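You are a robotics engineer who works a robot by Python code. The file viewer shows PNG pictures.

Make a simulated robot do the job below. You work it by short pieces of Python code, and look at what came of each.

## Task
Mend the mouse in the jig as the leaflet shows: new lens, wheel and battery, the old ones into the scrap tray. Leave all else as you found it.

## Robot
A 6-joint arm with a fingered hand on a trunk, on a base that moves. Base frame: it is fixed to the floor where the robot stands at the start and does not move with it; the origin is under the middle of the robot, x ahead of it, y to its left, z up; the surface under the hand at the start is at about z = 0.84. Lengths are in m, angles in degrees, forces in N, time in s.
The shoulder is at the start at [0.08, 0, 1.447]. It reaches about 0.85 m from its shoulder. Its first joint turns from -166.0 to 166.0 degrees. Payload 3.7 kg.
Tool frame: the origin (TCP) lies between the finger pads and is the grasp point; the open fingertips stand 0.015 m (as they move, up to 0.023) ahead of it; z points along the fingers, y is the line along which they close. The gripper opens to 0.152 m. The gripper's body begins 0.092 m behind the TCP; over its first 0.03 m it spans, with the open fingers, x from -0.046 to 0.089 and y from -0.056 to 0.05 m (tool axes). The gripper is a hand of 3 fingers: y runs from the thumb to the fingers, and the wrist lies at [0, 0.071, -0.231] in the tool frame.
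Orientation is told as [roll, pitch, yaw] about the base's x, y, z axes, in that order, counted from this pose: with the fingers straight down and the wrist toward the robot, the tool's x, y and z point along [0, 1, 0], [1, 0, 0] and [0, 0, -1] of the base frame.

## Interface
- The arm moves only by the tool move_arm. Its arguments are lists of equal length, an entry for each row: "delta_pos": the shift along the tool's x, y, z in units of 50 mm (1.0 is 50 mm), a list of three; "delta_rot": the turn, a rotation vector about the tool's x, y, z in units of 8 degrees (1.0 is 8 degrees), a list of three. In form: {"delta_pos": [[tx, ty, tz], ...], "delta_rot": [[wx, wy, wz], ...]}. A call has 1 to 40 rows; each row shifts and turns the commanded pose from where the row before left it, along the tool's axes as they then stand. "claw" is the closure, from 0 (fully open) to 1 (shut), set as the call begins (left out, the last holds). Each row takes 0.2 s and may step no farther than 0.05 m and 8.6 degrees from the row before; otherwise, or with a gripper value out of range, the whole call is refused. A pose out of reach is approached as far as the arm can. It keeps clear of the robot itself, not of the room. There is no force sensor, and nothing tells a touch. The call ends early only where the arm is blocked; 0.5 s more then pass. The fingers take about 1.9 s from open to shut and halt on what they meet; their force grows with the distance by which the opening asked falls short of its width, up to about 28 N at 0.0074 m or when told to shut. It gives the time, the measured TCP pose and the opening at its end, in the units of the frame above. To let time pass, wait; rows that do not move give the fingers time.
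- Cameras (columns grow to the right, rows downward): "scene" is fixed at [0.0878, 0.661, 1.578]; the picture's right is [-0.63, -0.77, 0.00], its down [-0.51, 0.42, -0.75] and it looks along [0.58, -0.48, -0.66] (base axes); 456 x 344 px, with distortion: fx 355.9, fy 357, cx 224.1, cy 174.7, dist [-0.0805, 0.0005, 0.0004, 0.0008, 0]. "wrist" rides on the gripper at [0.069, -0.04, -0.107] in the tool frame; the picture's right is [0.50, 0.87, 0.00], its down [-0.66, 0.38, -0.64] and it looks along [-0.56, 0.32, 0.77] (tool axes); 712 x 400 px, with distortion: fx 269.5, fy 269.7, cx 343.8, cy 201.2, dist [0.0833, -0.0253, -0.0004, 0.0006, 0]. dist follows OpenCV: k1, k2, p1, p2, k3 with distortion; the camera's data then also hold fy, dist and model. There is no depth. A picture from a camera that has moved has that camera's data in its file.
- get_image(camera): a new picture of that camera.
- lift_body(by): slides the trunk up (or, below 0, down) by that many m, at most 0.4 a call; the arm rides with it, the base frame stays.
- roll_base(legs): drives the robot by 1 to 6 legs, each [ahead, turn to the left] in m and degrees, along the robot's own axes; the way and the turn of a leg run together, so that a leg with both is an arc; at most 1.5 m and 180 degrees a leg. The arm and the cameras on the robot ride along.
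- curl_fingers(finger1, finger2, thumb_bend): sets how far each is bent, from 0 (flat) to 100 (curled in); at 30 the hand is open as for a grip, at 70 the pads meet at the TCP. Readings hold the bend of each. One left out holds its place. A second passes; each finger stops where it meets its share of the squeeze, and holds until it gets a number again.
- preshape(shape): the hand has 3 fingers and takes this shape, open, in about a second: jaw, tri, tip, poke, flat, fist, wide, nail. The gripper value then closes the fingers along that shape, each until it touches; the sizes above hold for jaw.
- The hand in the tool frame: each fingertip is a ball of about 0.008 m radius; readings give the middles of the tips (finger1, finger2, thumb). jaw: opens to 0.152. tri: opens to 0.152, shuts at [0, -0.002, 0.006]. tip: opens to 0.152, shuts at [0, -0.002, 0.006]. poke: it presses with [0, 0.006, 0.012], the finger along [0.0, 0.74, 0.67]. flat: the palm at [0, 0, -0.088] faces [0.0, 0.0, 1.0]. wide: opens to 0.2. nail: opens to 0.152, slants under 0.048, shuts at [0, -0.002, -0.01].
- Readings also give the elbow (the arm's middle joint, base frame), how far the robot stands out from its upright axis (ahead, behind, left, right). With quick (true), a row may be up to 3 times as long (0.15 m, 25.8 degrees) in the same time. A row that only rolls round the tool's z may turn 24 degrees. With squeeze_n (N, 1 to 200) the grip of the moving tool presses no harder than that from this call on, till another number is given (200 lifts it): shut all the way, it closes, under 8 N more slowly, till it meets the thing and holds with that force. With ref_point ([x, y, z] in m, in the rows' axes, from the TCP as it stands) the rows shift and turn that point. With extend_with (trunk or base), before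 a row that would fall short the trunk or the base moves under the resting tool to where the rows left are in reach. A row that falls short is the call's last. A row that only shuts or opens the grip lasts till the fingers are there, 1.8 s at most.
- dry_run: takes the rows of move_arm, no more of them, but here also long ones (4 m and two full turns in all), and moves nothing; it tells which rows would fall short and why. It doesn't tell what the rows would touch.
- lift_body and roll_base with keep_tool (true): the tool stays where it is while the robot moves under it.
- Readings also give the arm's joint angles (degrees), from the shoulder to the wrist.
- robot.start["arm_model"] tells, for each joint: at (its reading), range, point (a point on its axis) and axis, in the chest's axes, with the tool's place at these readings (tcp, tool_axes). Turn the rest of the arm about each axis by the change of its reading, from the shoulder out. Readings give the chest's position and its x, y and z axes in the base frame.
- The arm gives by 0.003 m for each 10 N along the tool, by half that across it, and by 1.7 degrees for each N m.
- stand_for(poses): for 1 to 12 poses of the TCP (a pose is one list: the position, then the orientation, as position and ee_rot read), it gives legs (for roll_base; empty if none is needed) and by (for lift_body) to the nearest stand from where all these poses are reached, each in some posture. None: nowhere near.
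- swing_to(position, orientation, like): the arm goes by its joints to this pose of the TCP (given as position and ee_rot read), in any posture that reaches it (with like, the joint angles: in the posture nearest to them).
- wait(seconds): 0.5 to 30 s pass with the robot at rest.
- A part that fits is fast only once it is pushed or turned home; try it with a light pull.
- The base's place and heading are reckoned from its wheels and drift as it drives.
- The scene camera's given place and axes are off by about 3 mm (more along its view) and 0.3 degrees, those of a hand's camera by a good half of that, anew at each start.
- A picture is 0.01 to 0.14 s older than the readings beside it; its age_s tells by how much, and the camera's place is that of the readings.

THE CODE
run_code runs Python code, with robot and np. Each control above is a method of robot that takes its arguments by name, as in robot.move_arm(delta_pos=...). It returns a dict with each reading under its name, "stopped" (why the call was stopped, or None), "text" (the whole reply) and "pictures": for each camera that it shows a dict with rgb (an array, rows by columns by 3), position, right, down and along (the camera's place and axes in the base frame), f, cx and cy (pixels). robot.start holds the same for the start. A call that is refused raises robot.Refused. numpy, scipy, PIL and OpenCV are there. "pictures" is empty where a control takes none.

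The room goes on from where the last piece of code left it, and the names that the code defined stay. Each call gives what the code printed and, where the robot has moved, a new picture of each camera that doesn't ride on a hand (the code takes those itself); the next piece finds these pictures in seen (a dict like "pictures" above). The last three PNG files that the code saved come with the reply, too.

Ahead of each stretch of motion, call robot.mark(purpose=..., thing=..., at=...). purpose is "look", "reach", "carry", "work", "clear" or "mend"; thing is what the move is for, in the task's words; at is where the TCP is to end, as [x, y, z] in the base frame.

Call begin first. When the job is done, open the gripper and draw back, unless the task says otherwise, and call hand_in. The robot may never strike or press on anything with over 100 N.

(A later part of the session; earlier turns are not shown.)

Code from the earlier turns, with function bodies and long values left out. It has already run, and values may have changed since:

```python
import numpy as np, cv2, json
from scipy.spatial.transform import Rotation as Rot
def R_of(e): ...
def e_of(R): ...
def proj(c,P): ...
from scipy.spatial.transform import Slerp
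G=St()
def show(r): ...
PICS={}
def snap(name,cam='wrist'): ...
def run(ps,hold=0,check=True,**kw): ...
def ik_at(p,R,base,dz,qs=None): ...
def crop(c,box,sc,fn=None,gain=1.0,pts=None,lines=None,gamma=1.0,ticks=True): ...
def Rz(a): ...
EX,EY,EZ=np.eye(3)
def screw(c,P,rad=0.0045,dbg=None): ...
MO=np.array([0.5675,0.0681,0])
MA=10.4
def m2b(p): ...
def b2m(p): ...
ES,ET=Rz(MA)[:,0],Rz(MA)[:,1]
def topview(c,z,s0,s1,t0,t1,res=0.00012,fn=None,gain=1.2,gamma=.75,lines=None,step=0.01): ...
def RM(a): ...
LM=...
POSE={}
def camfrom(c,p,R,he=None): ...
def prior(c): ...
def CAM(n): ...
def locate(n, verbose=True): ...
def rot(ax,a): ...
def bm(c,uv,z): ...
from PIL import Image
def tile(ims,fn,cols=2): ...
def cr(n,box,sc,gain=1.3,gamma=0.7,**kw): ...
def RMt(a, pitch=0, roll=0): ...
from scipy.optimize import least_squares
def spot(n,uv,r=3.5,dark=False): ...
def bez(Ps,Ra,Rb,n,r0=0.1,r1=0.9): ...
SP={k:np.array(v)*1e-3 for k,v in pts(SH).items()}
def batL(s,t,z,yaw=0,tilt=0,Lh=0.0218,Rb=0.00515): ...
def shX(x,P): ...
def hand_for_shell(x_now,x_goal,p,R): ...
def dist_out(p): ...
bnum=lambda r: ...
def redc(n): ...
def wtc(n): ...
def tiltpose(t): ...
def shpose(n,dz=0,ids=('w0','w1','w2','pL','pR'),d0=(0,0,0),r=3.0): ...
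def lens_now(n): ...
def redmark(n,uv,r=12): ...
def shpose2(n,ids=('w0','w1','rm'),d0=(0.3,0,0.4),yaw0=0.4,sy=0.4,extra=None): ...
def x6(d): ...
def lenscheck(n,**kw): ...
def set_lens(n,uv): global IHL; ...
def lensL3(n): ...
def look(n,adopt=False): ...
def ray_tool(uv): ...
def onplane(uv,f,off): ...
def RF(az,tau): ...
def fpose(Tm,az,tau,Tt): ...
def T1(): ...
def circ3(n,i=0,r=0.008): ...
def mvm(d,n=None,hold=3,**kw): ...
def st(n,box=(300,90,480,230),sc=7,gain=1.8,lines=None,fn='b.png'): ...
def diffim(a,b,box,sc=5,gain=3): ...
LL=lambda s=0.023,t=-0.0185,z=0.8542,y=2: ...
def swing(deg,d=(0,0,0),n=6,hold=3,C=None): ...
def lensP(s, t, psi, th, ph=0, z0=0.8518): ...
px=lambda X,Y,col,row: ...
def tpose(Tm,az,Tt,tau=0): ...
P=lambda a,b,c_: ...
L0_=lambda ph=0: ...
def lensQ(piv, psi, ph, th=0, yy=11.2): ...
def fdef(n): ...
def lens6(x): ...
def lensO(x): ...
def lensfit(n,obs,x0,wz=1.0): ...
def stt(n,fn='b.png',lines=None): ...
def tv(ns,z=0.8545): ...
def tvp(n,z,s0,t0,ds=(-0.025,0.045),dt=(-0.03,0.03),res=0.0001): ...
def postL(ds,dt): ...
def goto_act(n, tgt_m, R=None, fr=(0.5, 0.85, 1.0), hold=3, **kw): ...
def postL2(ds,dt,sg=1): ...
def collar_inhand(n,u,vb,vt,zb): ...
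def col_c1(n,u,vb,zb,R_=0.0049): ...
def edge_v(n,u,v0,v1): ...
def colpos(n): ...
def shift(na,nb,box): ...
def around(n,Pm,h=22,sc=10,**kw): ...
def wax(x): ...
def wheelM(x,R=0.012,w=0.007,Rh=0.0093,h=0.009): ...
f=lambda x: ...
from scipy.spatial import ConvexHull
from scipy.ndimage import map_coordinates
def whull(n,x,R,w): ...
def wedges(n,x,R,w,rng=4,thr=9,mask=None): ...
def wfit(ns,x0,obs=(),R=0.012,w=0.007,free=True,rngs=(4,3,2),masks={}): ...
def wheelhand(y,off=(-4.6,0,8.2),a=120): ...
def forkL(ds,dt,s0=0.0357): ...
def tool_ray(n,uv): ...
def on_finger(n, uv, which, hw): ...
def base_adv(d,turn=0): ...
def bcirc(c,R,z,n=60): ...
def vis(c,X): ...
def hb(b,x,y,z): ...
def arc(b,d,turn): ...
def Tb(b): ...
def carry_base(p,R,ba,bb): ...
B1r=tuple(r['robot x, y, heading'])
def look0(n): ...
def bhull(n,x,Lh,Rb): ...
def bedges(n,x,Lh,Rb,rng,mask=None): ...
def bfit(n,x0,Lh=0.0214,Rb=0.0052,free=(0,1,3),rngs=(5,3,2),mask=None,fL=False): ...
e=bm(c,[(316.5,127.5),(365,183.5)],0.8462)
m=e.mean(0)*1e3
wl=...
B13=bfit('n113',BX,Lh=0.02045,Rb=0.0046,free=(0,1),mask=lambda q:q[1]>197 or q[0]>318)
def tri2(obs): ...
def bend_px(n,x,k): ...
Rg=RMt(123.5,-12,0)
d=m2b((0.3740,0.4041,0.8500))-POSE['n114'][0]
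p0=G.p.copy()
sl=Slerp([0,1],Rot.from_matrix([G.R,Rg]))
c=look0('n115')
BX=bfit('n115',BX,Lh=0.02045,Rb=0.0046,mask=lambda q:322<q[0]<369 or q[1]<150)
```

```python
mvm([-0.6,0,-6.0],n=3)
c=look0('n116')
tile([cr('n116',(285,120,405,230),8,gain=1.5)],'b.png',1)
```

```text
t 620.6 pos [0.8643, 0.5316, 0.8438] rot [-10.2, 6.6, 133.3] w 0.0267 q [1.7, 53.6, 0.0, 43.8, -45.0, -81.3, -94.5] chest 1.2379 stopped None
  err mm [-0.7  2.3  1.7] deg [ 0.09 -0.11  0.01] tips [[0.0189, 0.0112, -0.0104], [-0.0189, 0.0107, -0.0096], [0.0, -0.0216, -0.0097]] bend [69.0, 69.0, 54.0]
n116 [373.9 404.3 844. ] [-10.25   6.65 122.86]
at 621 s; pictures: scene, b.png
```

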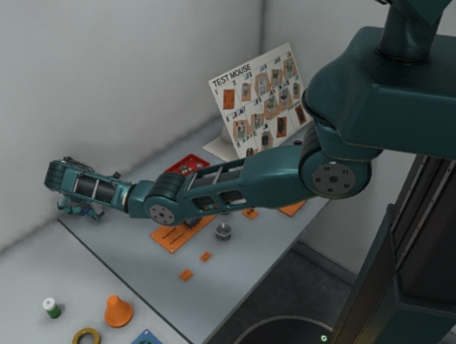

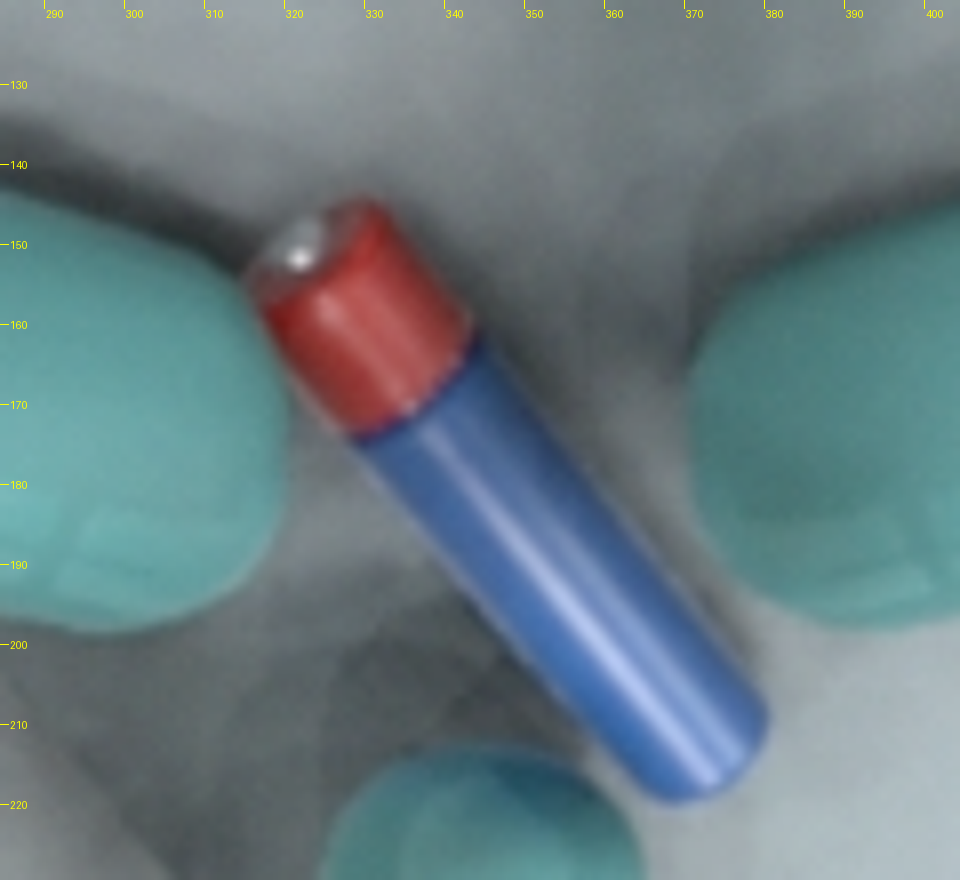

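```python
run([(P(0,0,-1.5),G.R)],hold=1)
run([],hold=6,claw=1.0,squeeze_n=5)
c=look0('n117')
tile([cr('n117',(285,120,405,230),8,gain=1.5)],'b.png',1)
```

```text
t 621.1 pos [0.8658, 0.5318, 0.8417] rot [-10.2, 6.6, 133.3] w 0.0267 q [1.8, 53.7, 0.0, 43.1, -45.0, -80.8, -94.2] chest 1.2379 stopped None
  err mm [0.8 2.5 1.1] deg [ 0.09 -0.11  0.01] tips [[0.0189, 0.0112, -0.0104], [-0.0189, 0.0107, -0.0096], [0.0, -0.0216, -0.0097]] bend [69.0, 69.0, 54.0]
t 623.1 pos [0.8657, 0.5316, 0.8415] rot [-10.2, 6.6, 133.3] w 0.0108 q [1.8, 53.7, 0.0, 43.1, -45.1, -80.8, -94.1] chest 1.2379 stopped None
  err mm [0.7 2.3 0.9] deg [ 0.09 -0.11  0.01] tips [[0.0132, 0.0083, -0.0103], [-0.0097, 0.0062, -0.0101], [0.0003, -0.0127, -0.0101]] bend [72.0, 73.0, 60.0]
n117 [374.7 403.6 842.3] [-10.26   6.64 122.86]
at 623 s; pictures: scene, b.png
```

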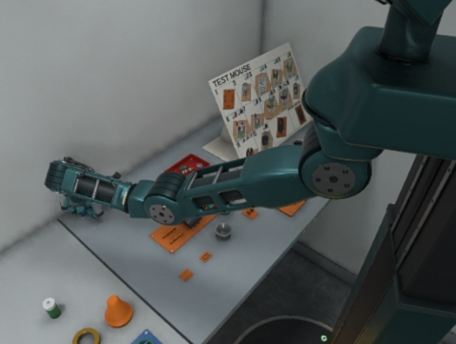

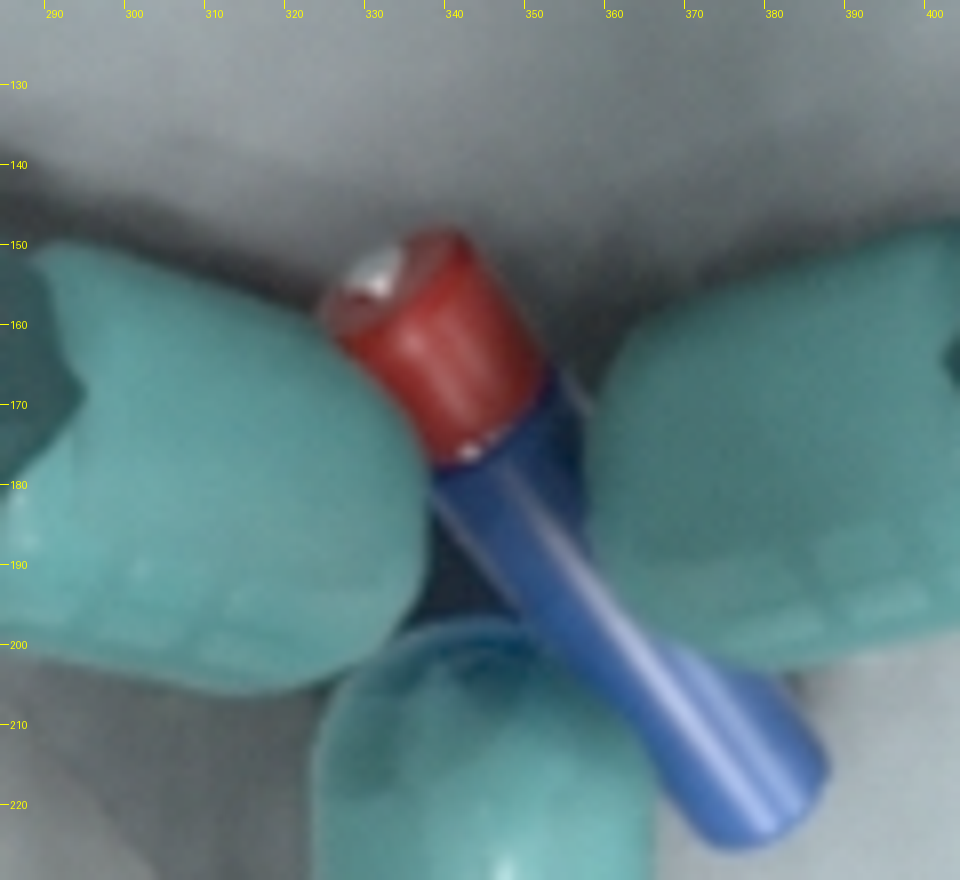

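```python
robot.mark(purpose='carry',thing='new battery',at=list(m2b((-0.017,0,0.862))))
run([(P(-0.5,0,3),G.R),(P(-2,0,9),G.R),(P(-6,-1,17),G.R)],hold=1)
c=look0('n118')
tile([cr('n118',(285,120,405,230),8,gain=1.5)],'b.png',1)
```

```text
t 624.1 pos [0.8573, 0.5291, 0.8607] rot [-10.2, 6.6, 133.3] w 0.0107 q [1.6, 51.5, 0.0, 51.2, -44.5, -85.1, -98.3] chest 1.2379 stopped None
  err mm [-2.   1.9  3.1] deg [ 0.09 -0.11  0.01] tips [[0.0132, 0.0083, -0.0103], [-0.0097, 0.0062, -0.0101], [0.0003, -0.0127, -0.0101]] bend [72.0, 73.0, 60.0]
n118 [367.4 401.5 859.7] [-10.29   6.6  122.85]
at 624 s; pictures: scene, b.png
```

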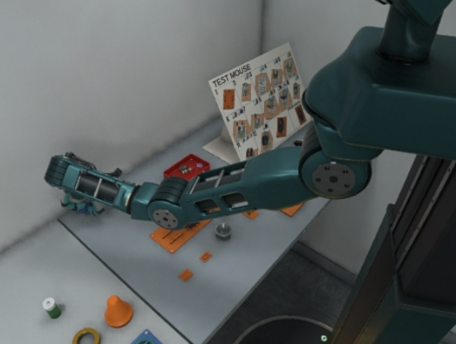

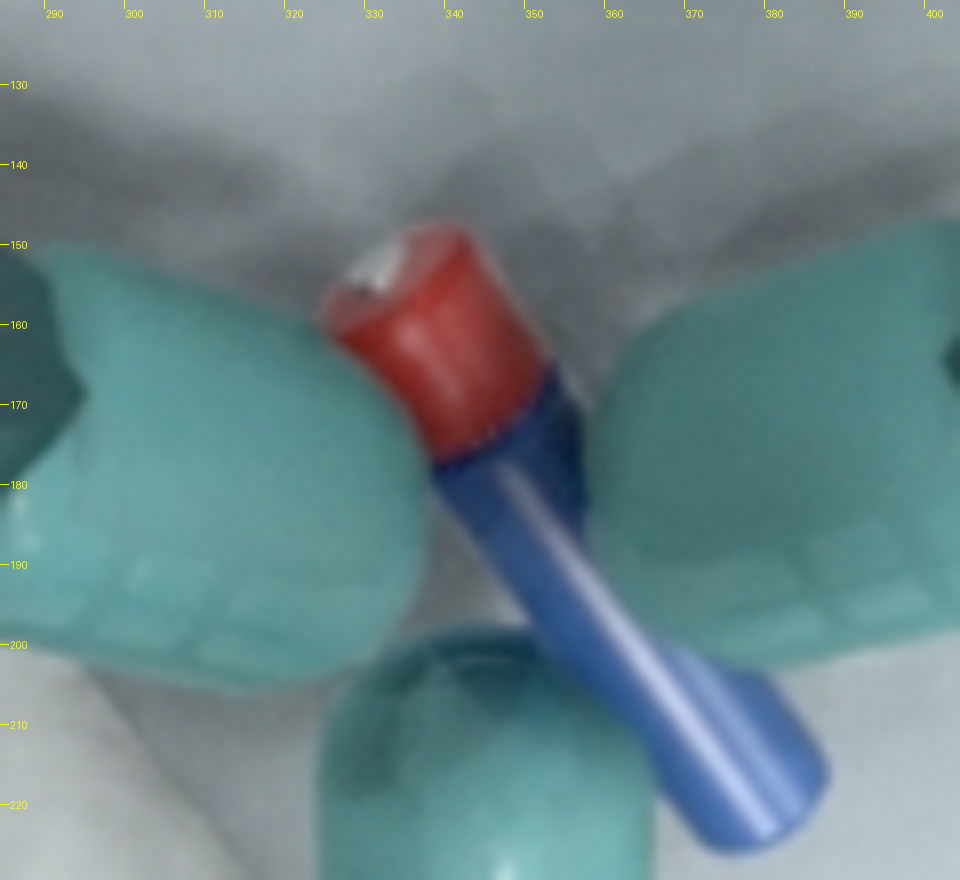

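```python
W3=(m2b((0.283,0.313,0.922)),RMt(121,-10,0))
print(ik_at(W3[0],W3[1],B1r,0)[:2],ik_at(W3[0],W3[1],B1r,-0.21)[:2])
ps=bez([G.p,G.p-0.02*ES+0.03*EZ-0.01*ET,W3[0]+0.025*ES+0.026*ET,W3[0]],G.R,W3[1],8)
run(ps,hold=0)
r=robot.lift_body(by=0.21,keep_tool=True);G.last=r;show(r);print(r['elbow'],r['trunk travel left (down, up)'])
c=look0('n119')
Image.fromarray(PICS['n119']['rgb']).resize((1424,800),Image.BICUBIC).save('a.png')
```

```text
(array([  7.6853,  27.3393,   0.    ,  66.4333, -43.0905, -77.458 , -96.1009]), np.float64(8.612955968783775e-13)) (array([   7.6865,   37.7325,    0.    ,   95.4809,  -44.0806, -106.5661, -123.0262]), np.float64(2.9222892822229575e-13))
t 626.1 pos [0.7905, 0.4277, 0.924] rot [-9.0, 5.2, 131.2] w 0.0107 q [7.7, 37.6, 0.0, 96.0, -44.2, -106.7, -123.0] chest 1.2379 stopped None
  err mm [-0.2  1.4  2. ] deg [ 0.21 -0.35  0.23] tips [[0.0132, 0.0083, -0.0103], [-0.0108, 0.0053, -0.0095], [0.0003, -0.0127, -0.0101]] bend [72.0, 73.0, 60.0]
t 629.9 pos [0.7904, 0.4283, 0.923] rot [-8.9, 5.2, 131.1] w 0.0111 q [7.6, 27.2, 0.0, 66.9, -43.2, -77.6, -96.0] chest 1.4476 stopped None
  err mm [-0.3  2.   1. ] deg [ 0.15 -0.27  0.12] tips [[0.0132, 0.0083, -0.0103], [-0.0108, 0.0053, -0.0095], [0.0003, -0.0127, -0.0101]] bend [72.0, 73.0, 59.0]
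[0.4723, 0.3442, 1.1604] [-0.809, 0.031]
n119 [282.9 314.4 922.4] [ -8.91   5.19 120.76]
at 630 s; pictures: scene, a.png
```

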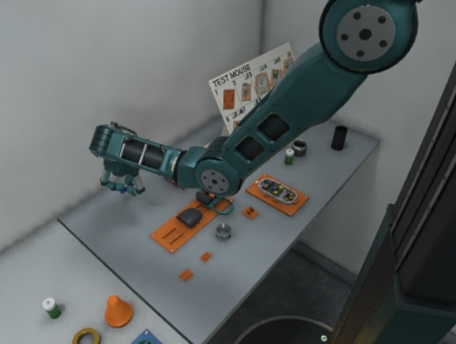

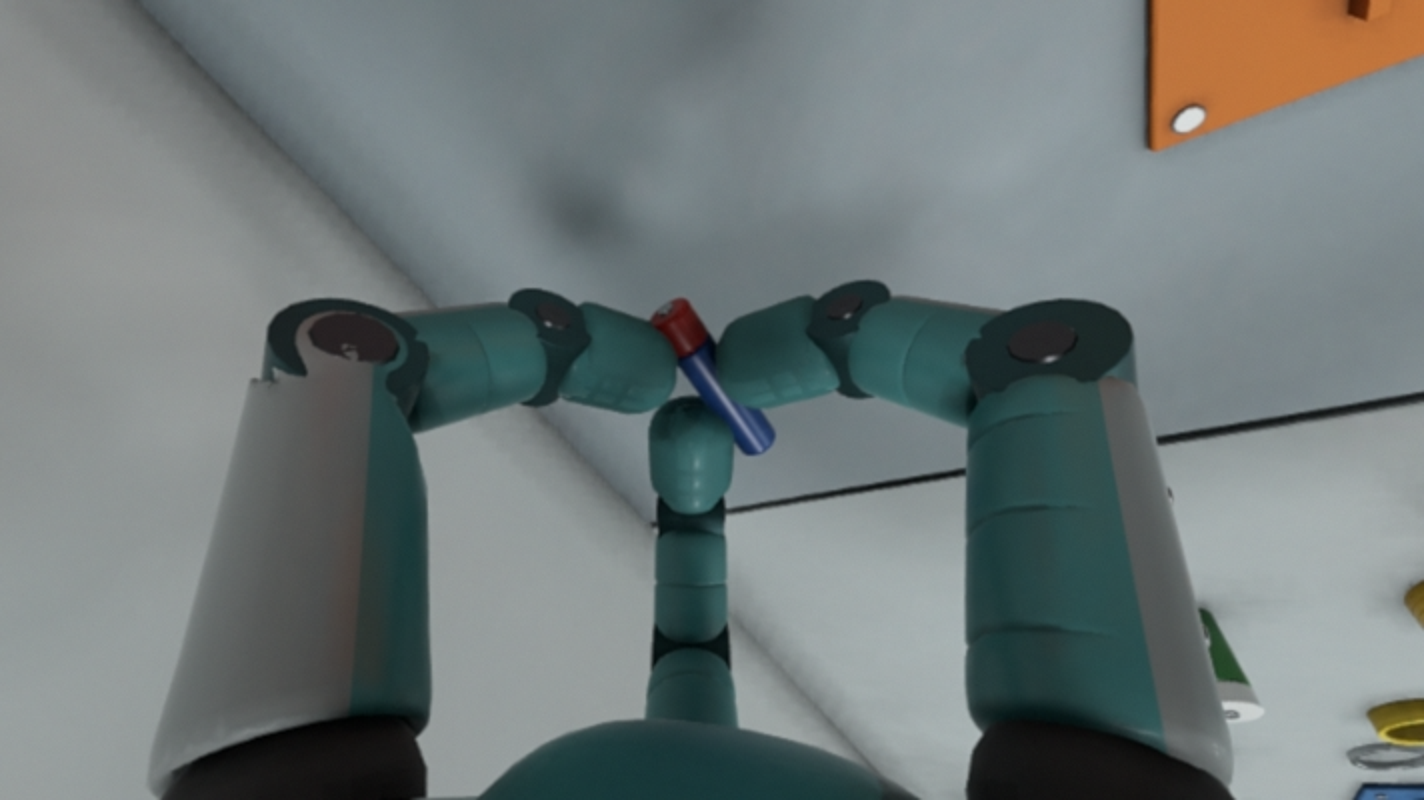

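```python
RC=(-0.033,0,0.861)
ns=['G5','H0','R4','W0','n107','n111','n89','n97','n100','P0','Q0','n77']
ims=[]
for n in ns:
    try:
        uv=proj(CAM(n),[m2b(RC)])[0]
        if 0<uv[0]<712 and 0<uv[1]<400: ims.append(around(n,RC,h=30,sc=6,gain=1.8));print(n,end=' ')
    except Exception as e: pass
tile(ims,'a.png',4)
tile([cr(n,(315,135,400,235),9,gain=1.5) for n in ['n117','n119']],'b.png',2)
```

```text
H0 R4 W0 n107 n111 n89 n97 n100 P0 Q0 n77
at 630 s; pictures: a.png, b.png
```

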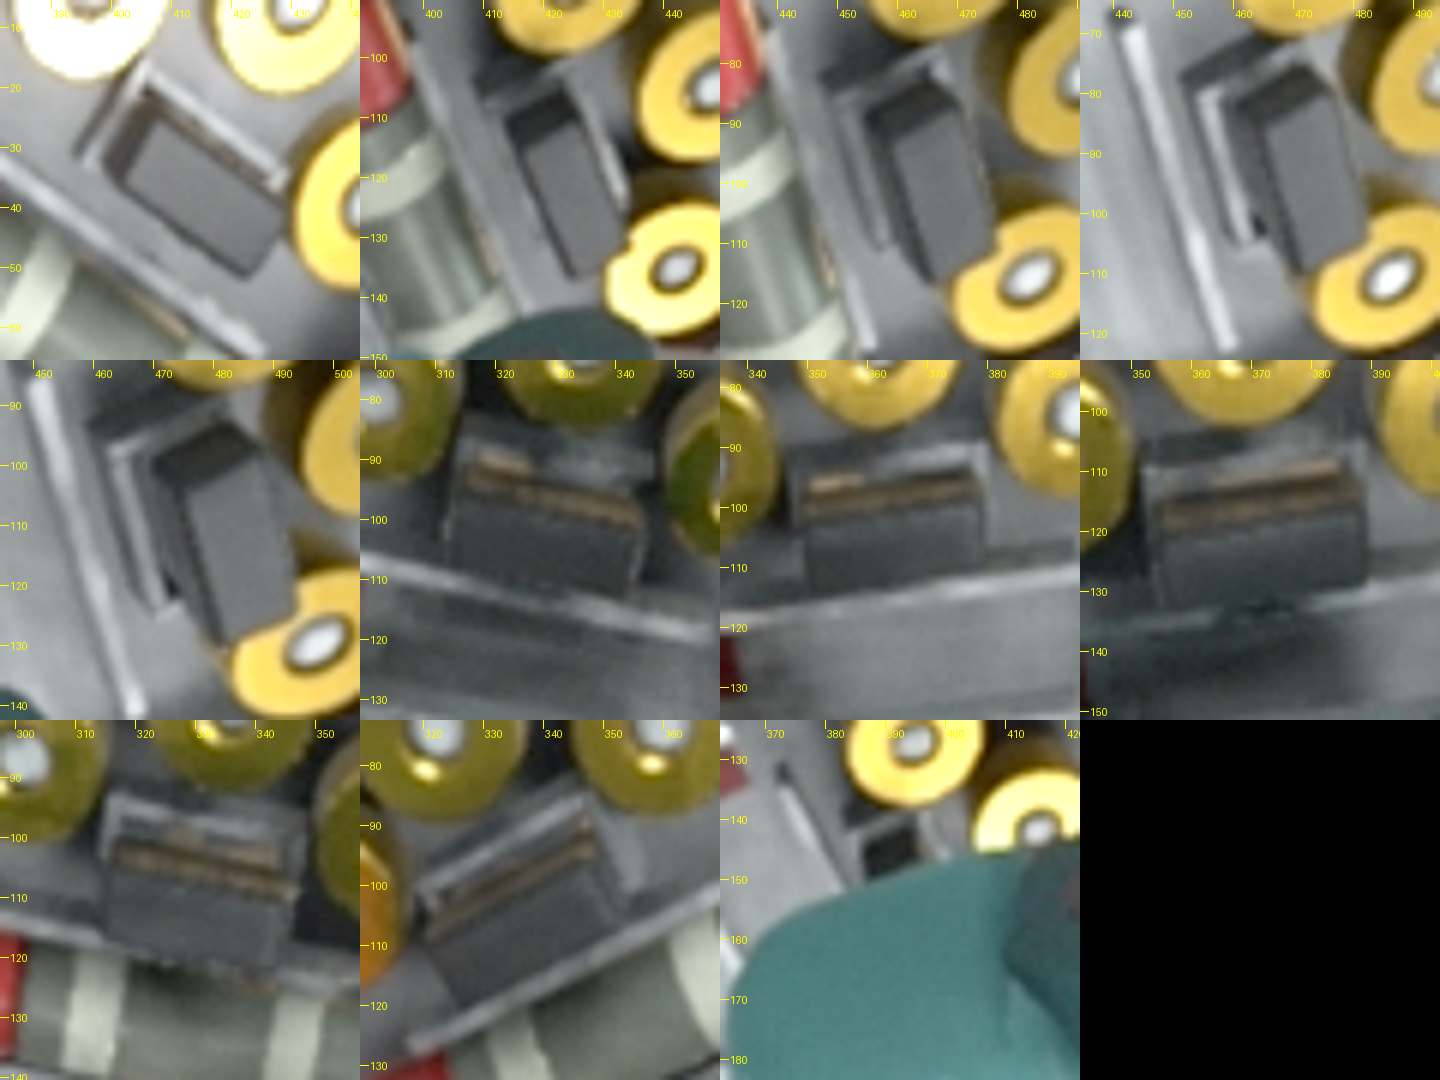

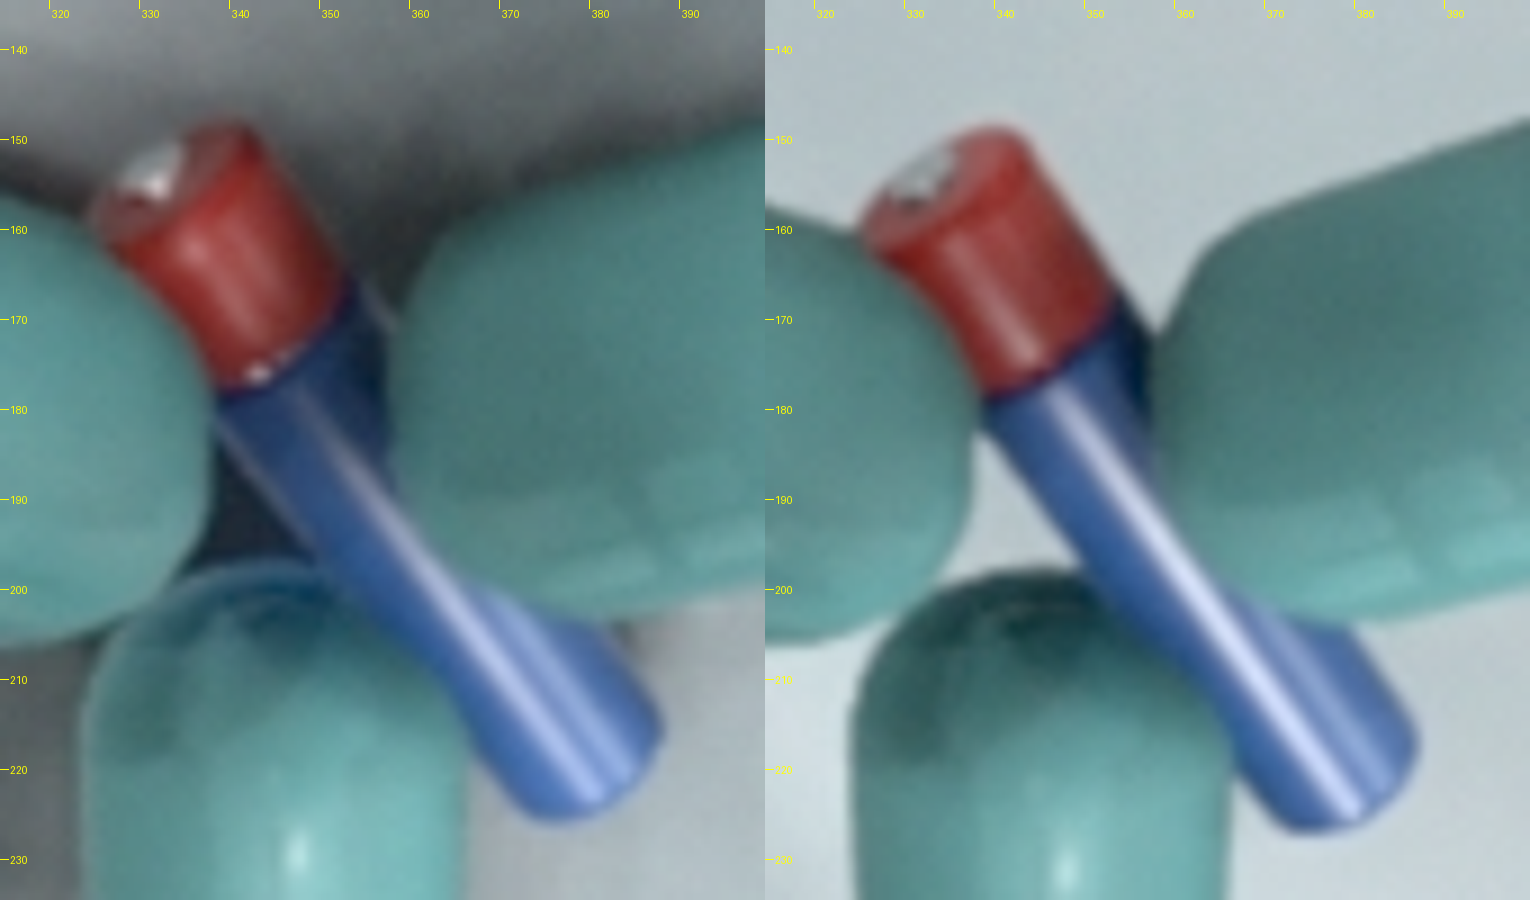

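```python
def hand_cam(n):
    # a camera for a hand that stands level at a=120 with its TCP at the mouse frame's origin
    return camfrom(PICS[n],m2b((0,0,0)),RM(120))
def bat_sil(c,x,Lh,Rb):
    L_=batL(x[0]*1e-3,x[1]*1e-3,x[2]*1e-3,x[3],x[4],Lh,Rb);uv=proj(c,np.vstack([L_[0][0],L_[2][0]]));h=ConvexHull(uv);return uv[h.vertices],h.equations
def lum_edges(n,c,x,Lh,Rb,rng,mask):
    V,E=bat_sil(c,x,Lh,Rb);im=PICS[n]['rgb'].astype(float);lum=im[...,1];out=[]
    V2=np.vstack([V,V[:1]]);seg=np.diff(V2,axis=0);Ls=np.linalg.norm(seg,axis=1);cum=np.r_[0,np.cumsum(Ls)]
    for s in np.arange(0,cum[-1],1.0):
        k=np.searchsorted(cum,s,side='right')-1;p=V2[k]+seg[k]*(s-cum[k])/Ls[k];nn=np.array([seg[k][1],-seg[k][0]])/Ls[k]
        if nn@(p-V.mean(0))<0:nn=-nn
        ts=np.linspace(-rng,rng,int(rng*10)+1);Q=p+np.outer(ts,nn);v=map_coordinates(lum,[Q[:,1],Q[:,0]],order=3);g=np.gradient(v,ts);j=g.argmax()
        if g[j]>12 and v[-1]>100 and 0<j<len(ts)-1 and mask(Q[j]): out.append(Q[j])
    return np.array(out)
c=hand_cam('n119')
mk=lambda q:(q[1]<171 and q[0]<357.5 and (q[0]>336 or (q[0]<328 and q[1]<159.5))) or (183<q[1]<197 and q[0]<349) or (q[1]>205 and q[0]>367.5)
for z in (2.5,3.5,4.5,5.5):
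    x=np.array([-4.9,0,z,0,0.]);Lh,Rb=0.0212,0.0052
    for rng in (6,4,2):
        Ep=lum_edges('n119',c,x,Lh,Rb,rng,mk)
        def f(y):
            V,E=bat_sil(c,[y[0],y[1],z,y[2],0],y[3]*1e-3,y[4]*1e-3);return (Ep@E[:,:2].T+E[:,2]).max(1)
        s=least_squares(f,[x[0],x[1],x[3],Lh*1e3,Rb*1e3],loss='soft_l1',f_scale=0.3);x[[0,1,3]]=s.x[:3];Lh,Rb=s.x[3:]*1e-3
    print(z,x.round(2),Lh*1e3,Rb*1e3,len(Ep),np.median(abs(s.fun)).round(2))
e=bm(CAM('n117'),[(333.2,154.6),(379.5,219.6)],0.8462);p,R=POSE['n117']
print('table constraint, ends in the level-hand frame',[(b2m(MO+RM(120)@(R.T@(m2b(k)-p)))*1e3).round(2) for k in e])
```

```text
2.5 [ -5.51 132.43   2.5    0.43   0.  ] 150.27407976235963 5.020463713914806 84 0.03
3.5 [-5.07 15.84  3.5   0.66  0.  ] 34.1525006737224 5.0058513201005725 84 0.07
4.5 [-5.27  3.16  4.5   0.69  0.  ] 21.941727694336993 4.975436252747159 94 0.01
5.5 [-5.6   2.45  5.5   0.68  0.  ] 21.72089709094773 4.925385280565209 94 0.01
table constraint, ends in the level-hand frame [array([ -5.44, -19.8 ,   4.9 ]), array([-6.42, 24.18,  5.65])]
at 630 s; pictures: none, as the robot has not moved
```

```python
def tvb(n,z): return np.array(topview(CAM(n),z,-0.034,-0.008,-0.031,0.031,res=0.00005,gain=1.7,step=0.005))
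tile([tvb('W0',0.857),tvb('P0',0.857),tvb('Q0',0.857)],'a.png',1)
tile([tvb('n107',0.8595),tvb('n89',0.8595),tvb('n97',0.8595)],'b.png',1)
```

```text
at 630 s; pictures: a.png, b.png
```

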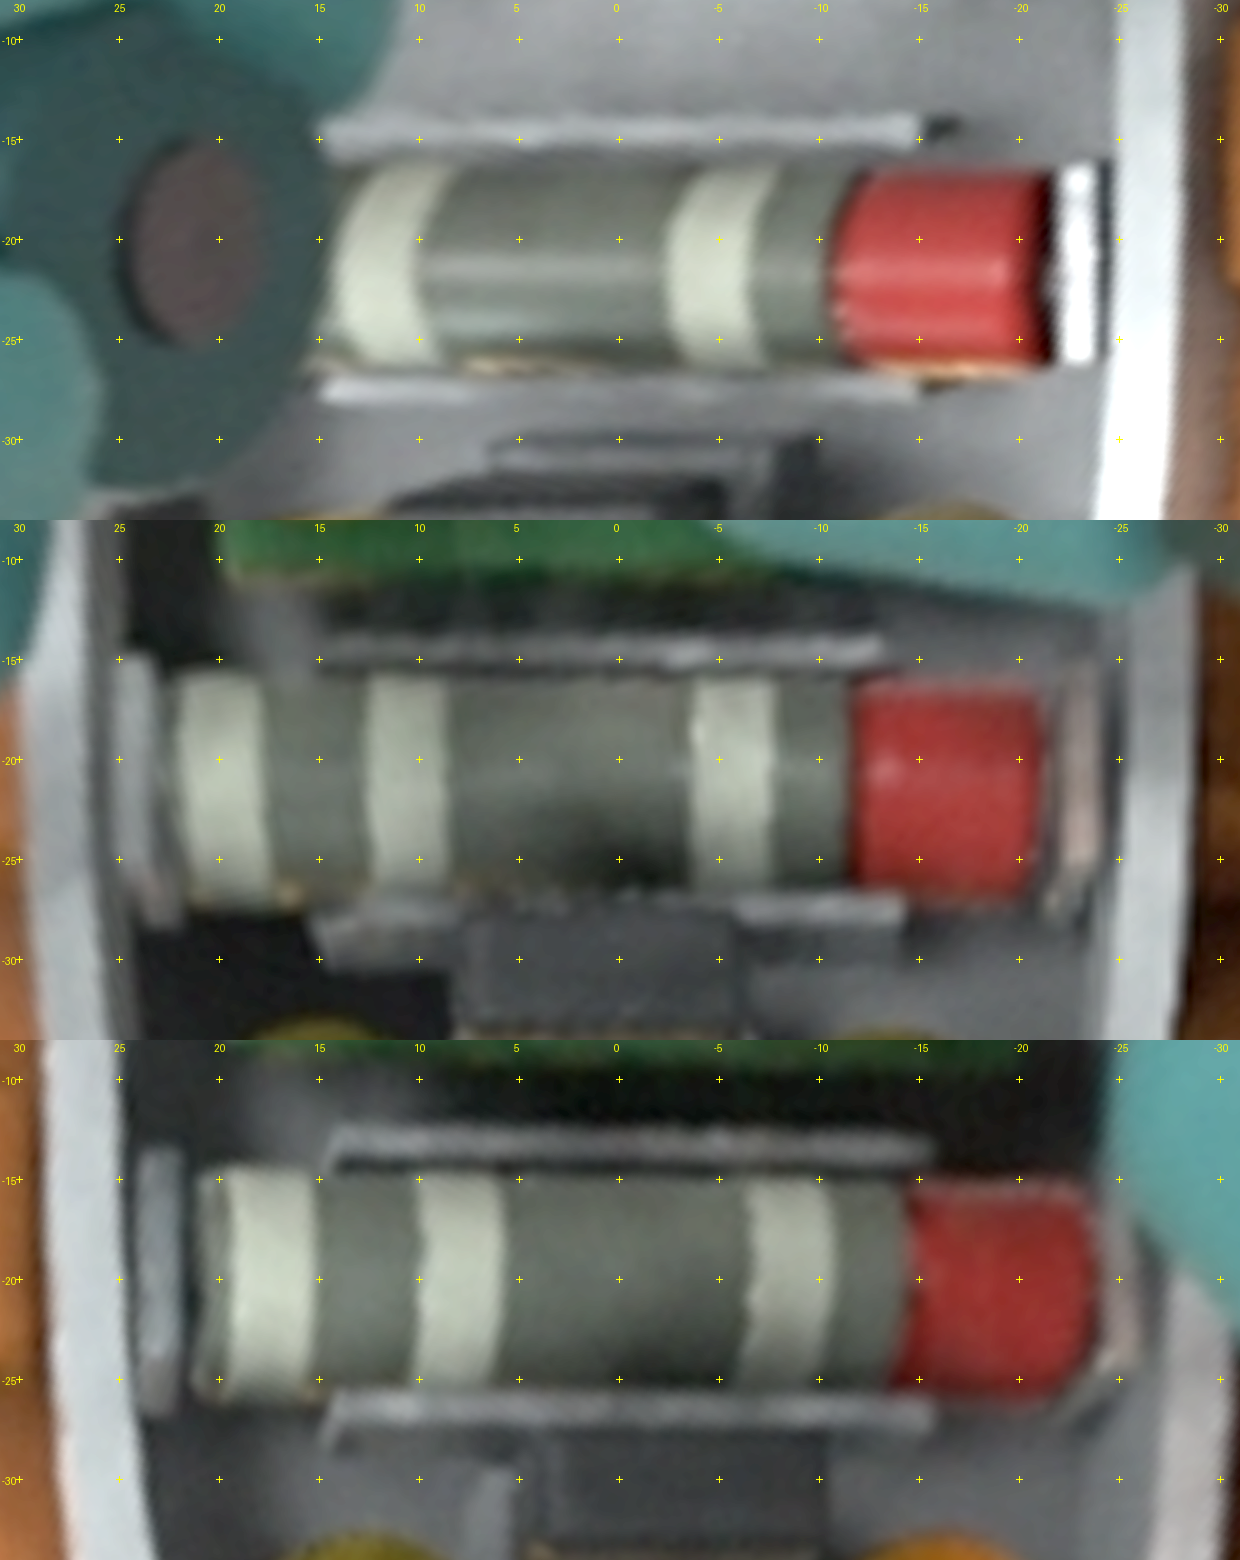

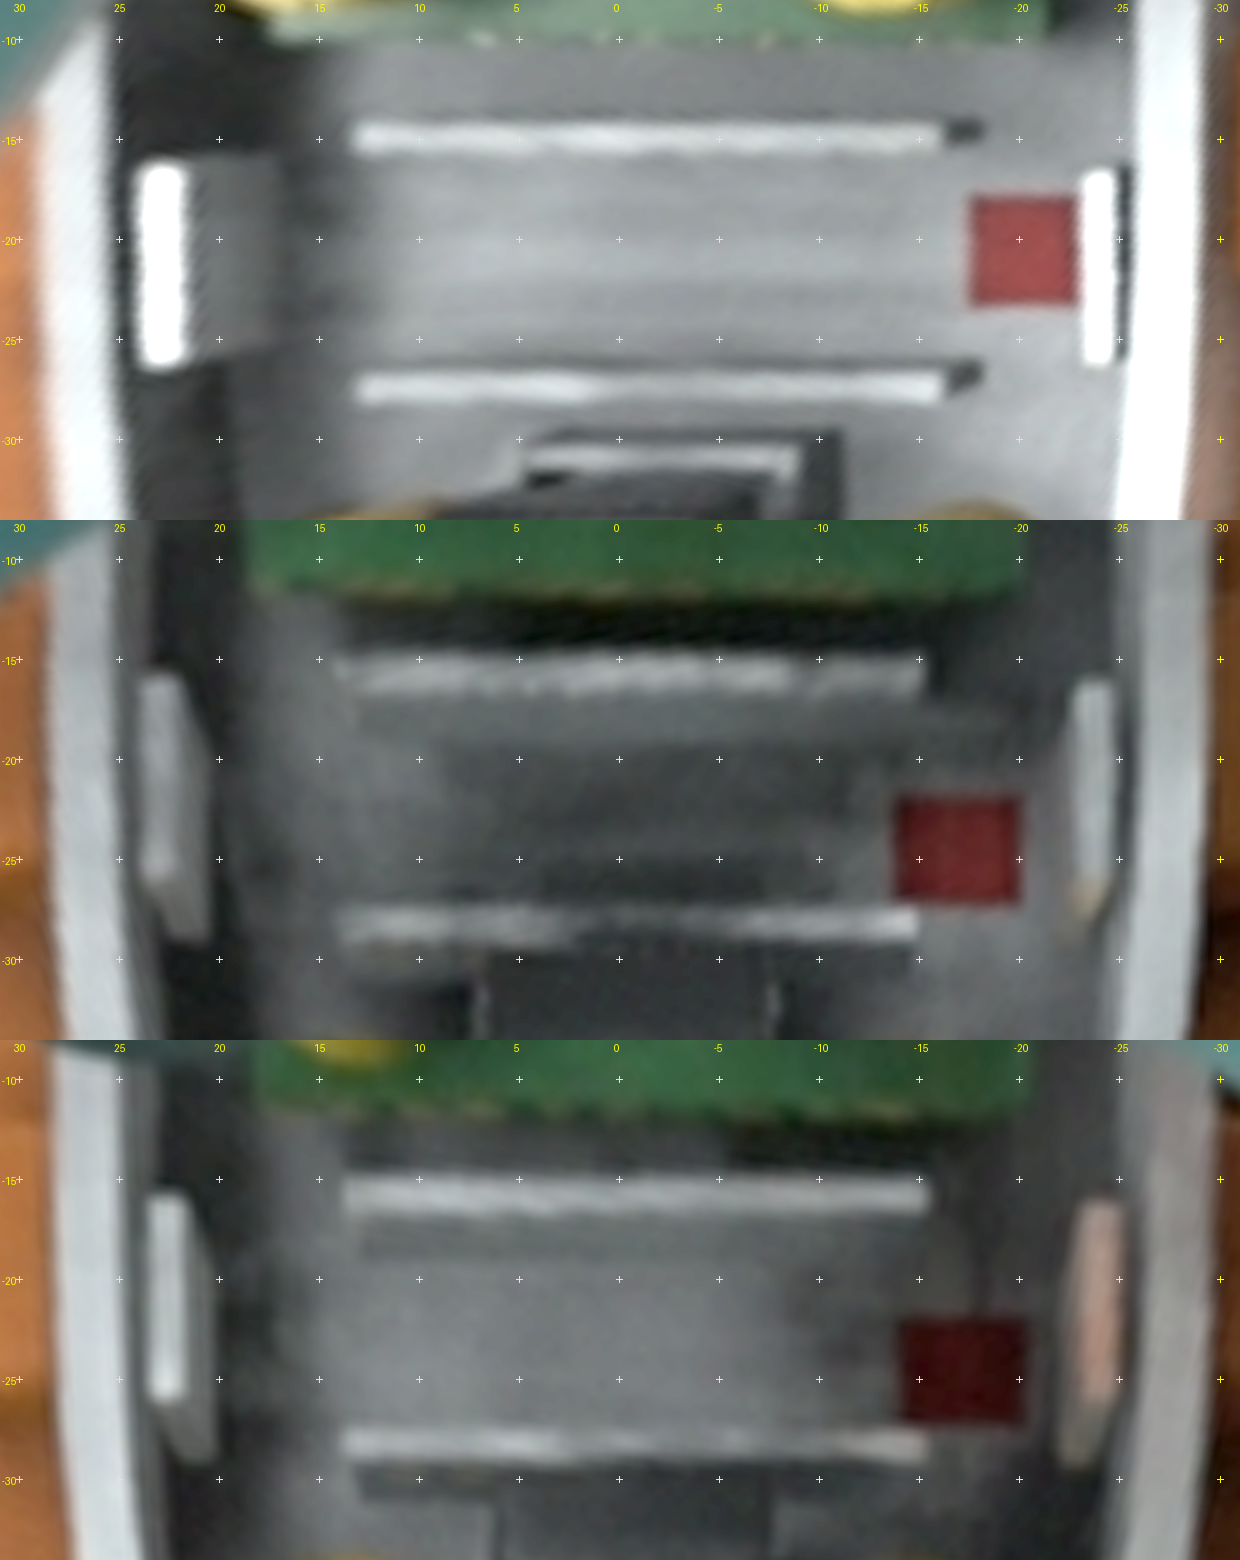

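```python
tgt=m2b((-0.0157,-0.0024,0.884))
ps=bez([G.p,m2b((0.17,0.20,0.935)),tgt+0.045*EZ+0.05*ET+0.04*ES,tgt+0.025*EZ,tgt],G.R,RMt(119.3,2,0),17,r0=0.05,r1=0.8)
run(ps,hold=3)
c=look0('n120')
pts=[LM[k] for k in ('jFR','jFL','jRL','jRR')]+[m2b(SP[k]) for k in ('w0','w1','w2','rm')]
crop(CAM('n120'),(0,0,712,400),2,'a.png',gain=1.3,pts=np.array(pts),ticks=False)
```

```text
t 634.4 pos [0.553, 0.0649, 0.883] rot [1.3, -0.6, 129.8] w 0.0115 q [69.9, -9.1, 0.0, 108.8, -13.2, -62.4, -161.3] chest 1.4476 stopped None
  err mm [-0.8  2.7 -1. ] deg [-0.01 -0.58  0.12] tips [[0.013, 0.0076, -0.01], [-0.0108, 0.0053, -0.0095], [-0.0005, -0.0132, -0.0107]] bend [72.0, 73.0, 59.0]
n120 [-16.5   0.1 882.8] [  1.22  -0.62 119.35]
at 634 s; pictures: scene, a.png
```

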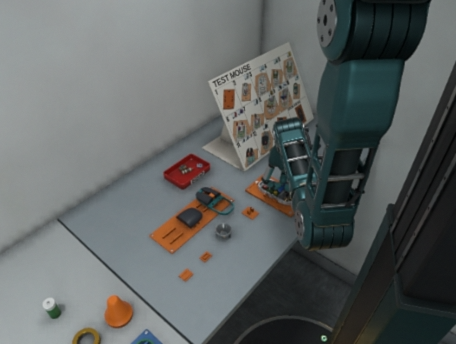

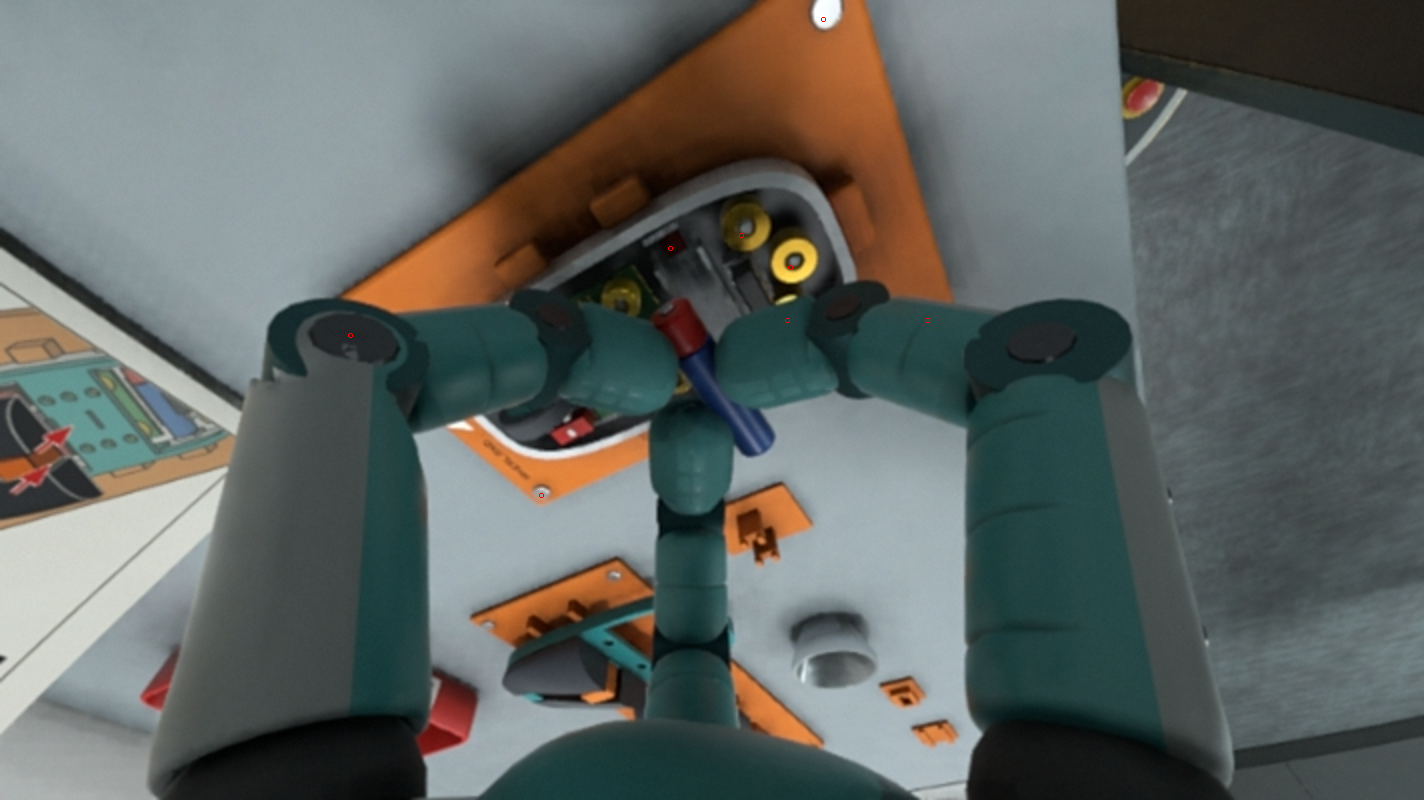

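```python
n='n120';c=CAM(n)
obs={}
for k in ('jRR','jFL'):
    o=screw(c,LM[k]);print(k,o,proj(c,LM[k]));obs[k]=o[0]
for k,uv in (('r1',(307.3,287.5)),('p_r2',(244.3,312.3))):
    obs[k]=spot(n,np.array(uv),2.5);print(k,obs[k],proj(c,LM[k]))
p0,R0_=POSE[n]
def f(x):
    M=Rot.from_rotvec(np.radians([x[4],x[5],x[3]])).as_matrix();cc=camfrom(PICS[n],p0+x[:3]*1e-3,M@R0_)
    return np.r_[np.concatenate([(proj(cc,LM[k])[0]-obs[k])/(0.25 if k[0]=='j' else 0.7) for k in obs]),x[2]/0.7,x[4:]/0.1]
s=least_squares(f,np.zeros(6));print(s.x.round(2),s.fun.round(1))
prior_raw=prior if 'prior_raw' not in globals() else prior_raw
BC=dict(c=p0.copy(),d=s.x[:3]*1e-3*np.array([1,1,0.5]),M=Rz(s.x[3]),after=set())
def prior(c):
    p,R=prior_raw(c)
    if c.get('moved'): return BC['c']+BC['d']+BC['M']@(p-BC['c']),BC['M']@R
    return p,R
_snap0=snap if '_snap0' not in globals() else _snap0
def snap(name,cam='wrist'):
    c=_snap0(name,cam);c['moved']=True;return c
PICS[n]['moved']=True
G.p=BC['c']+BC['d']+BC['M']@(G.p-BC['c']);G.R=BC['M']@G.R
def show(r):
    p=BC['c']+BC['d']+BC['M']@(np.array(r['position'])-BC['c']);R=BC['M']@R_of(r['ee_rot'])
    print('t',r['clock'],'m',(b2m(p)*1e3).round(1),'rot',(e_of(R)-[0,0,MA]).round(1),'w',r['grip_width'],'q',r['joint angles'],'chest',r['chest position'][2],'stopped',r['stopped'])
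    T=np.array(r['fingertips'])*1e3
    print('  err mm (s,t,z)',np.round(((p-G.p)@Rz(MA))*1000,1),'deg',np.round(np.degrees(Rot.from_matrix(R@G.R.T).as_rotvec())@Rz(MA),2),'tips r',np.hypot(T[:,0],T[:,1]).round(1),'z',T[:,2].round(1),'bend',r['bend'])
locate(n);show(G.last);x=shpose2(n,ids=('w0','w1','rm'))
```

```text
jRR (array([412.8323,   6.1913]), np.float64(2.688720941712793)) [[411.4068   9.1633]]
jFL (array([270.3363, 246.0258]), np.float64(3.033154806617898)) [[270.3477 247.0679]]
r1 [307.5746 286.895 ] [[306.6165 288.5365]]
p_r2 [241.7692 314.1124] [[243.6275 312.5219]]
[ 0.68  0.86  0.05  0.13 -0.04  0.07] [ 0.1 -0.1 -0.3  0.5 -1.5  1.6  2.  -2.9  0.1 -0.4  0.7]
n120 {'jFL': array([0., 0.])}
 located n120 corr [ 0. -0. -0. -0. -0. -0.] cost 0.0 mouse frame [-0.0156  0.0008  0.8829] rot [  1.22  -0.62 119.48] off G [-1.2  2.3 -1.2]
t 634.4 m [-15.2   1.1 883. ] rot [  1.3  -0.6 119.5] w 0.0115 q [69.9, -9.1, 0.0, 108.8, -13.2, -62.4, -161.3] chest 1.4476 stopped None
  err mm (s,t,z) [-0.3  2.8 -1. ] deg [-0.11 -0.57  0.12] tips r [15.1 12.  13.2] z [-10.   -9.5 -10.7] bend [72.0, 73.0, 59.0]
n120 shell [-0.72  0.05  0.35] res [[-0.2, 0.5], [0.4, -0.1], [-0.1, -0.2]]
at 634 s; pictures: none, as the robot has not moved
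```

```python
IHb=np.array([-5.35,2.4,4.7])*1e-3
def batpose(n):
    p,R=POSE[n];M=R@RM(120).T@Rz(MA);c0=b2m(p+M@IHb);ax=(M@(Rz(0.68)@[0,1,0]))@Rz(MA)
    return np.r_[c0*1e3,np.degrees(np.arctan2(-ax[0],ax[1])),np.degrees(np.arcsin(ax[2]))]
b=batpose('n120');print(b.round(2))
Rn=rot(ET,1.6)@rot(ES,0.1)@G.R
d=np.array([-21-0.55-b[0],-0.1-b[1],872.5-b[2]]);print(d)
p0=G.p.copy();D=Rz(MA)@d*1e-3
run([(p0+D*np.array([1,1,0.35]),Rn),(p0+D*np.array([1,1,0.7]),Rn),(p0+D,Rn)],hold=3)
c=look('n121');x=shpose2('n121',ids=('w0','w1','rm'));b=batpose('n121');print('battery',b.round(2),'rel seat',(b[:2]-[-21+x[0],x[1]]).round(2))
def seatL(ds,dt):
    o=np.array([ds,dt,0])*1e-3;L_=[]
    for sg in(-1,1):
        L_.append(m2b(o+np.array([[-0.016,sg*0.0226,0.859],[-0.026,sg*0.0226,0.859],[-0.026,sg*0.0241,0.859],[-0.016,sg*0.0241,0.859],[-0.016,sg*0.0226,0.859]])))
    for s_ in(-0.0146,-0.0274): L_.append(m2b(o+np.array([[s_,-0.0147,0.857],[s_,0.0147,0.857]])))
    return L_
tile([cr('n121',(300,105,410,235),8,gain=2,lines=seatL(x[0],x[1])+batL(*(b[:3]*1e-3),b[3],b[4],0.022,0.005))],'b.png',1)
```

```text
[-20.84   3.3  887.69   0.16  -0.06]
[ -0.7101  -3.3951 -15.1895]
t 636.1 m [-14.5  -2.1 867.1] rot [  2.5  -1.7 119.3] w 0.0121 q [69.8, -7.8, 0.0, 104.4, -14.3, -60.7, -160.8] chest 1.4476 stopped None
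  err mm (s,t,z) [ 1.1  2.9 -1.7] deg [ 0.16 -0.59 -0.06] tips r [15.1 12.  13.2] z [-10.   -9.5 -10.7] bend [72.0, 73.0, 59.0]
n121 {'jFL': array([-1.,  0.]), 'jRR': array([-2.5,  0.3])}
 located n121 corr [-0.8  0.2  0.2 -0.1  0.2 -0.6] cost 2.0 mouse frame [-0.0159 -0.0023  0.8668] rot [  2.46  -1.67 119.36] off G [-0.8  2.7 -2. ]
n121 shell [-0.52  1.15  0.72] res [[-0.0, 2.1], [2.5, 0.0], [-0.8, -3.7]]
battery [-20.96   0.12 871.79   0.07   0.25] rel seat [ 0.56 -1.03]
at 636 s; pictures: scene, b.png
```

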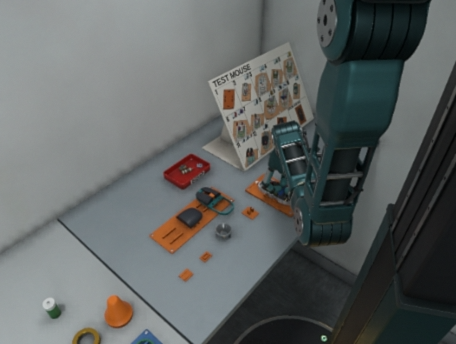

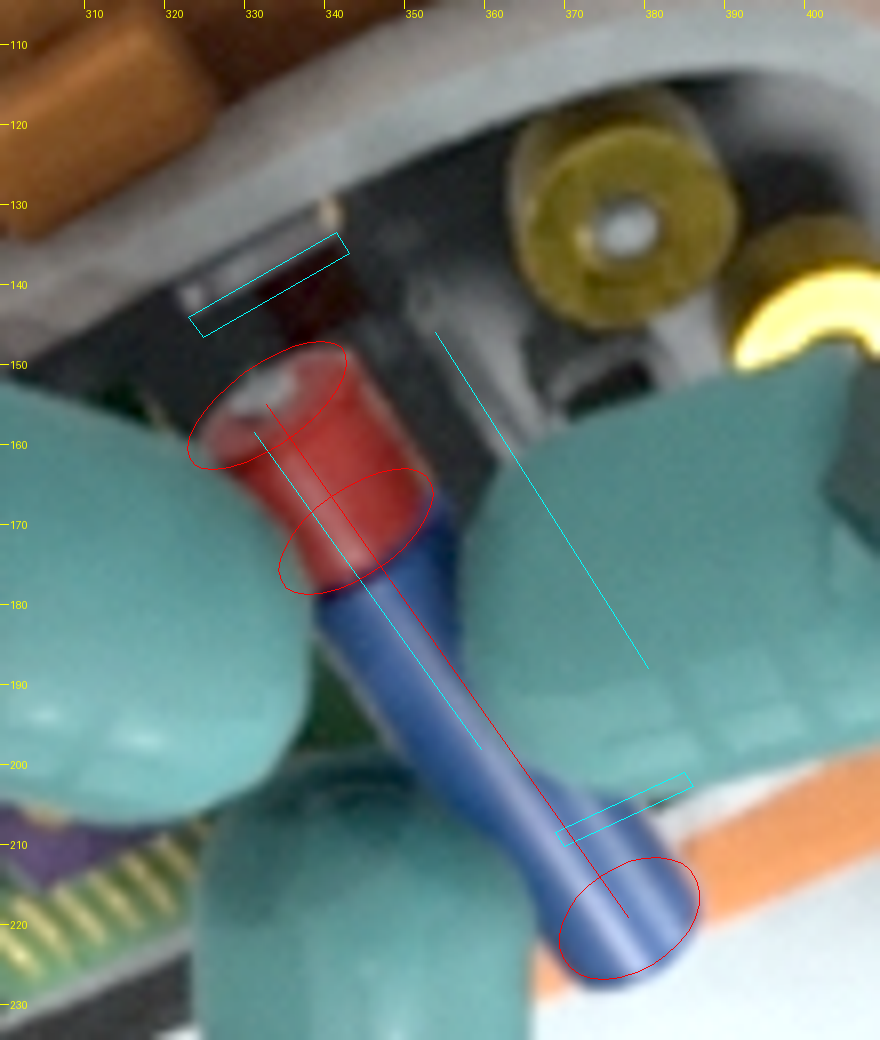

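```python
for n in ('n120','n121'):
    x=shpose2(n,ids=('w0','w1'),yaw0=0.0);b=batpose(n);print('  battery',b.round(2),'rel seat',(b[:2]-[-21+x[0],x[1]]).round(2))
print('plate',(bm(CAM('n121'),[(323.2,141.7),(341,131.3)],0.8587)*1e3).round(2))
def tvp2(n,z): return np.array(topview(CAM(n),z,-0.05,-0.005,-0.034,0.006,res=0.00006,gain=2.0,step=0.005))
tile([tvp2('n120',0.8587),tvp2('n121',0.8587)],'a.png',2)
tile([tvp2('n107',0.8587),tvp2('n89',0.8587)],'b.png',2)
```

```text
n120 shell [-0.64 -0.53 -0.26] res [[-0.2, 0.2], [0.2, -0.2]]
  battery [-20.84   3.3  887.69   0.16  -0.06] rel seat [0.8  3.83]
n121 shell [ 0.73 -4.07 -5.35] res [[-0.8, 0.4], [1.5, -0.4]]
  battery [-20.96   0.12 871.79   0.07   0.25] rel seat [-0.69  4.18]
plate [[-17.17 -23.87 858.7 ]
 [-26.8  -23.88 858.7 ]]
at 636 s; pictures: a.png, b.png
```

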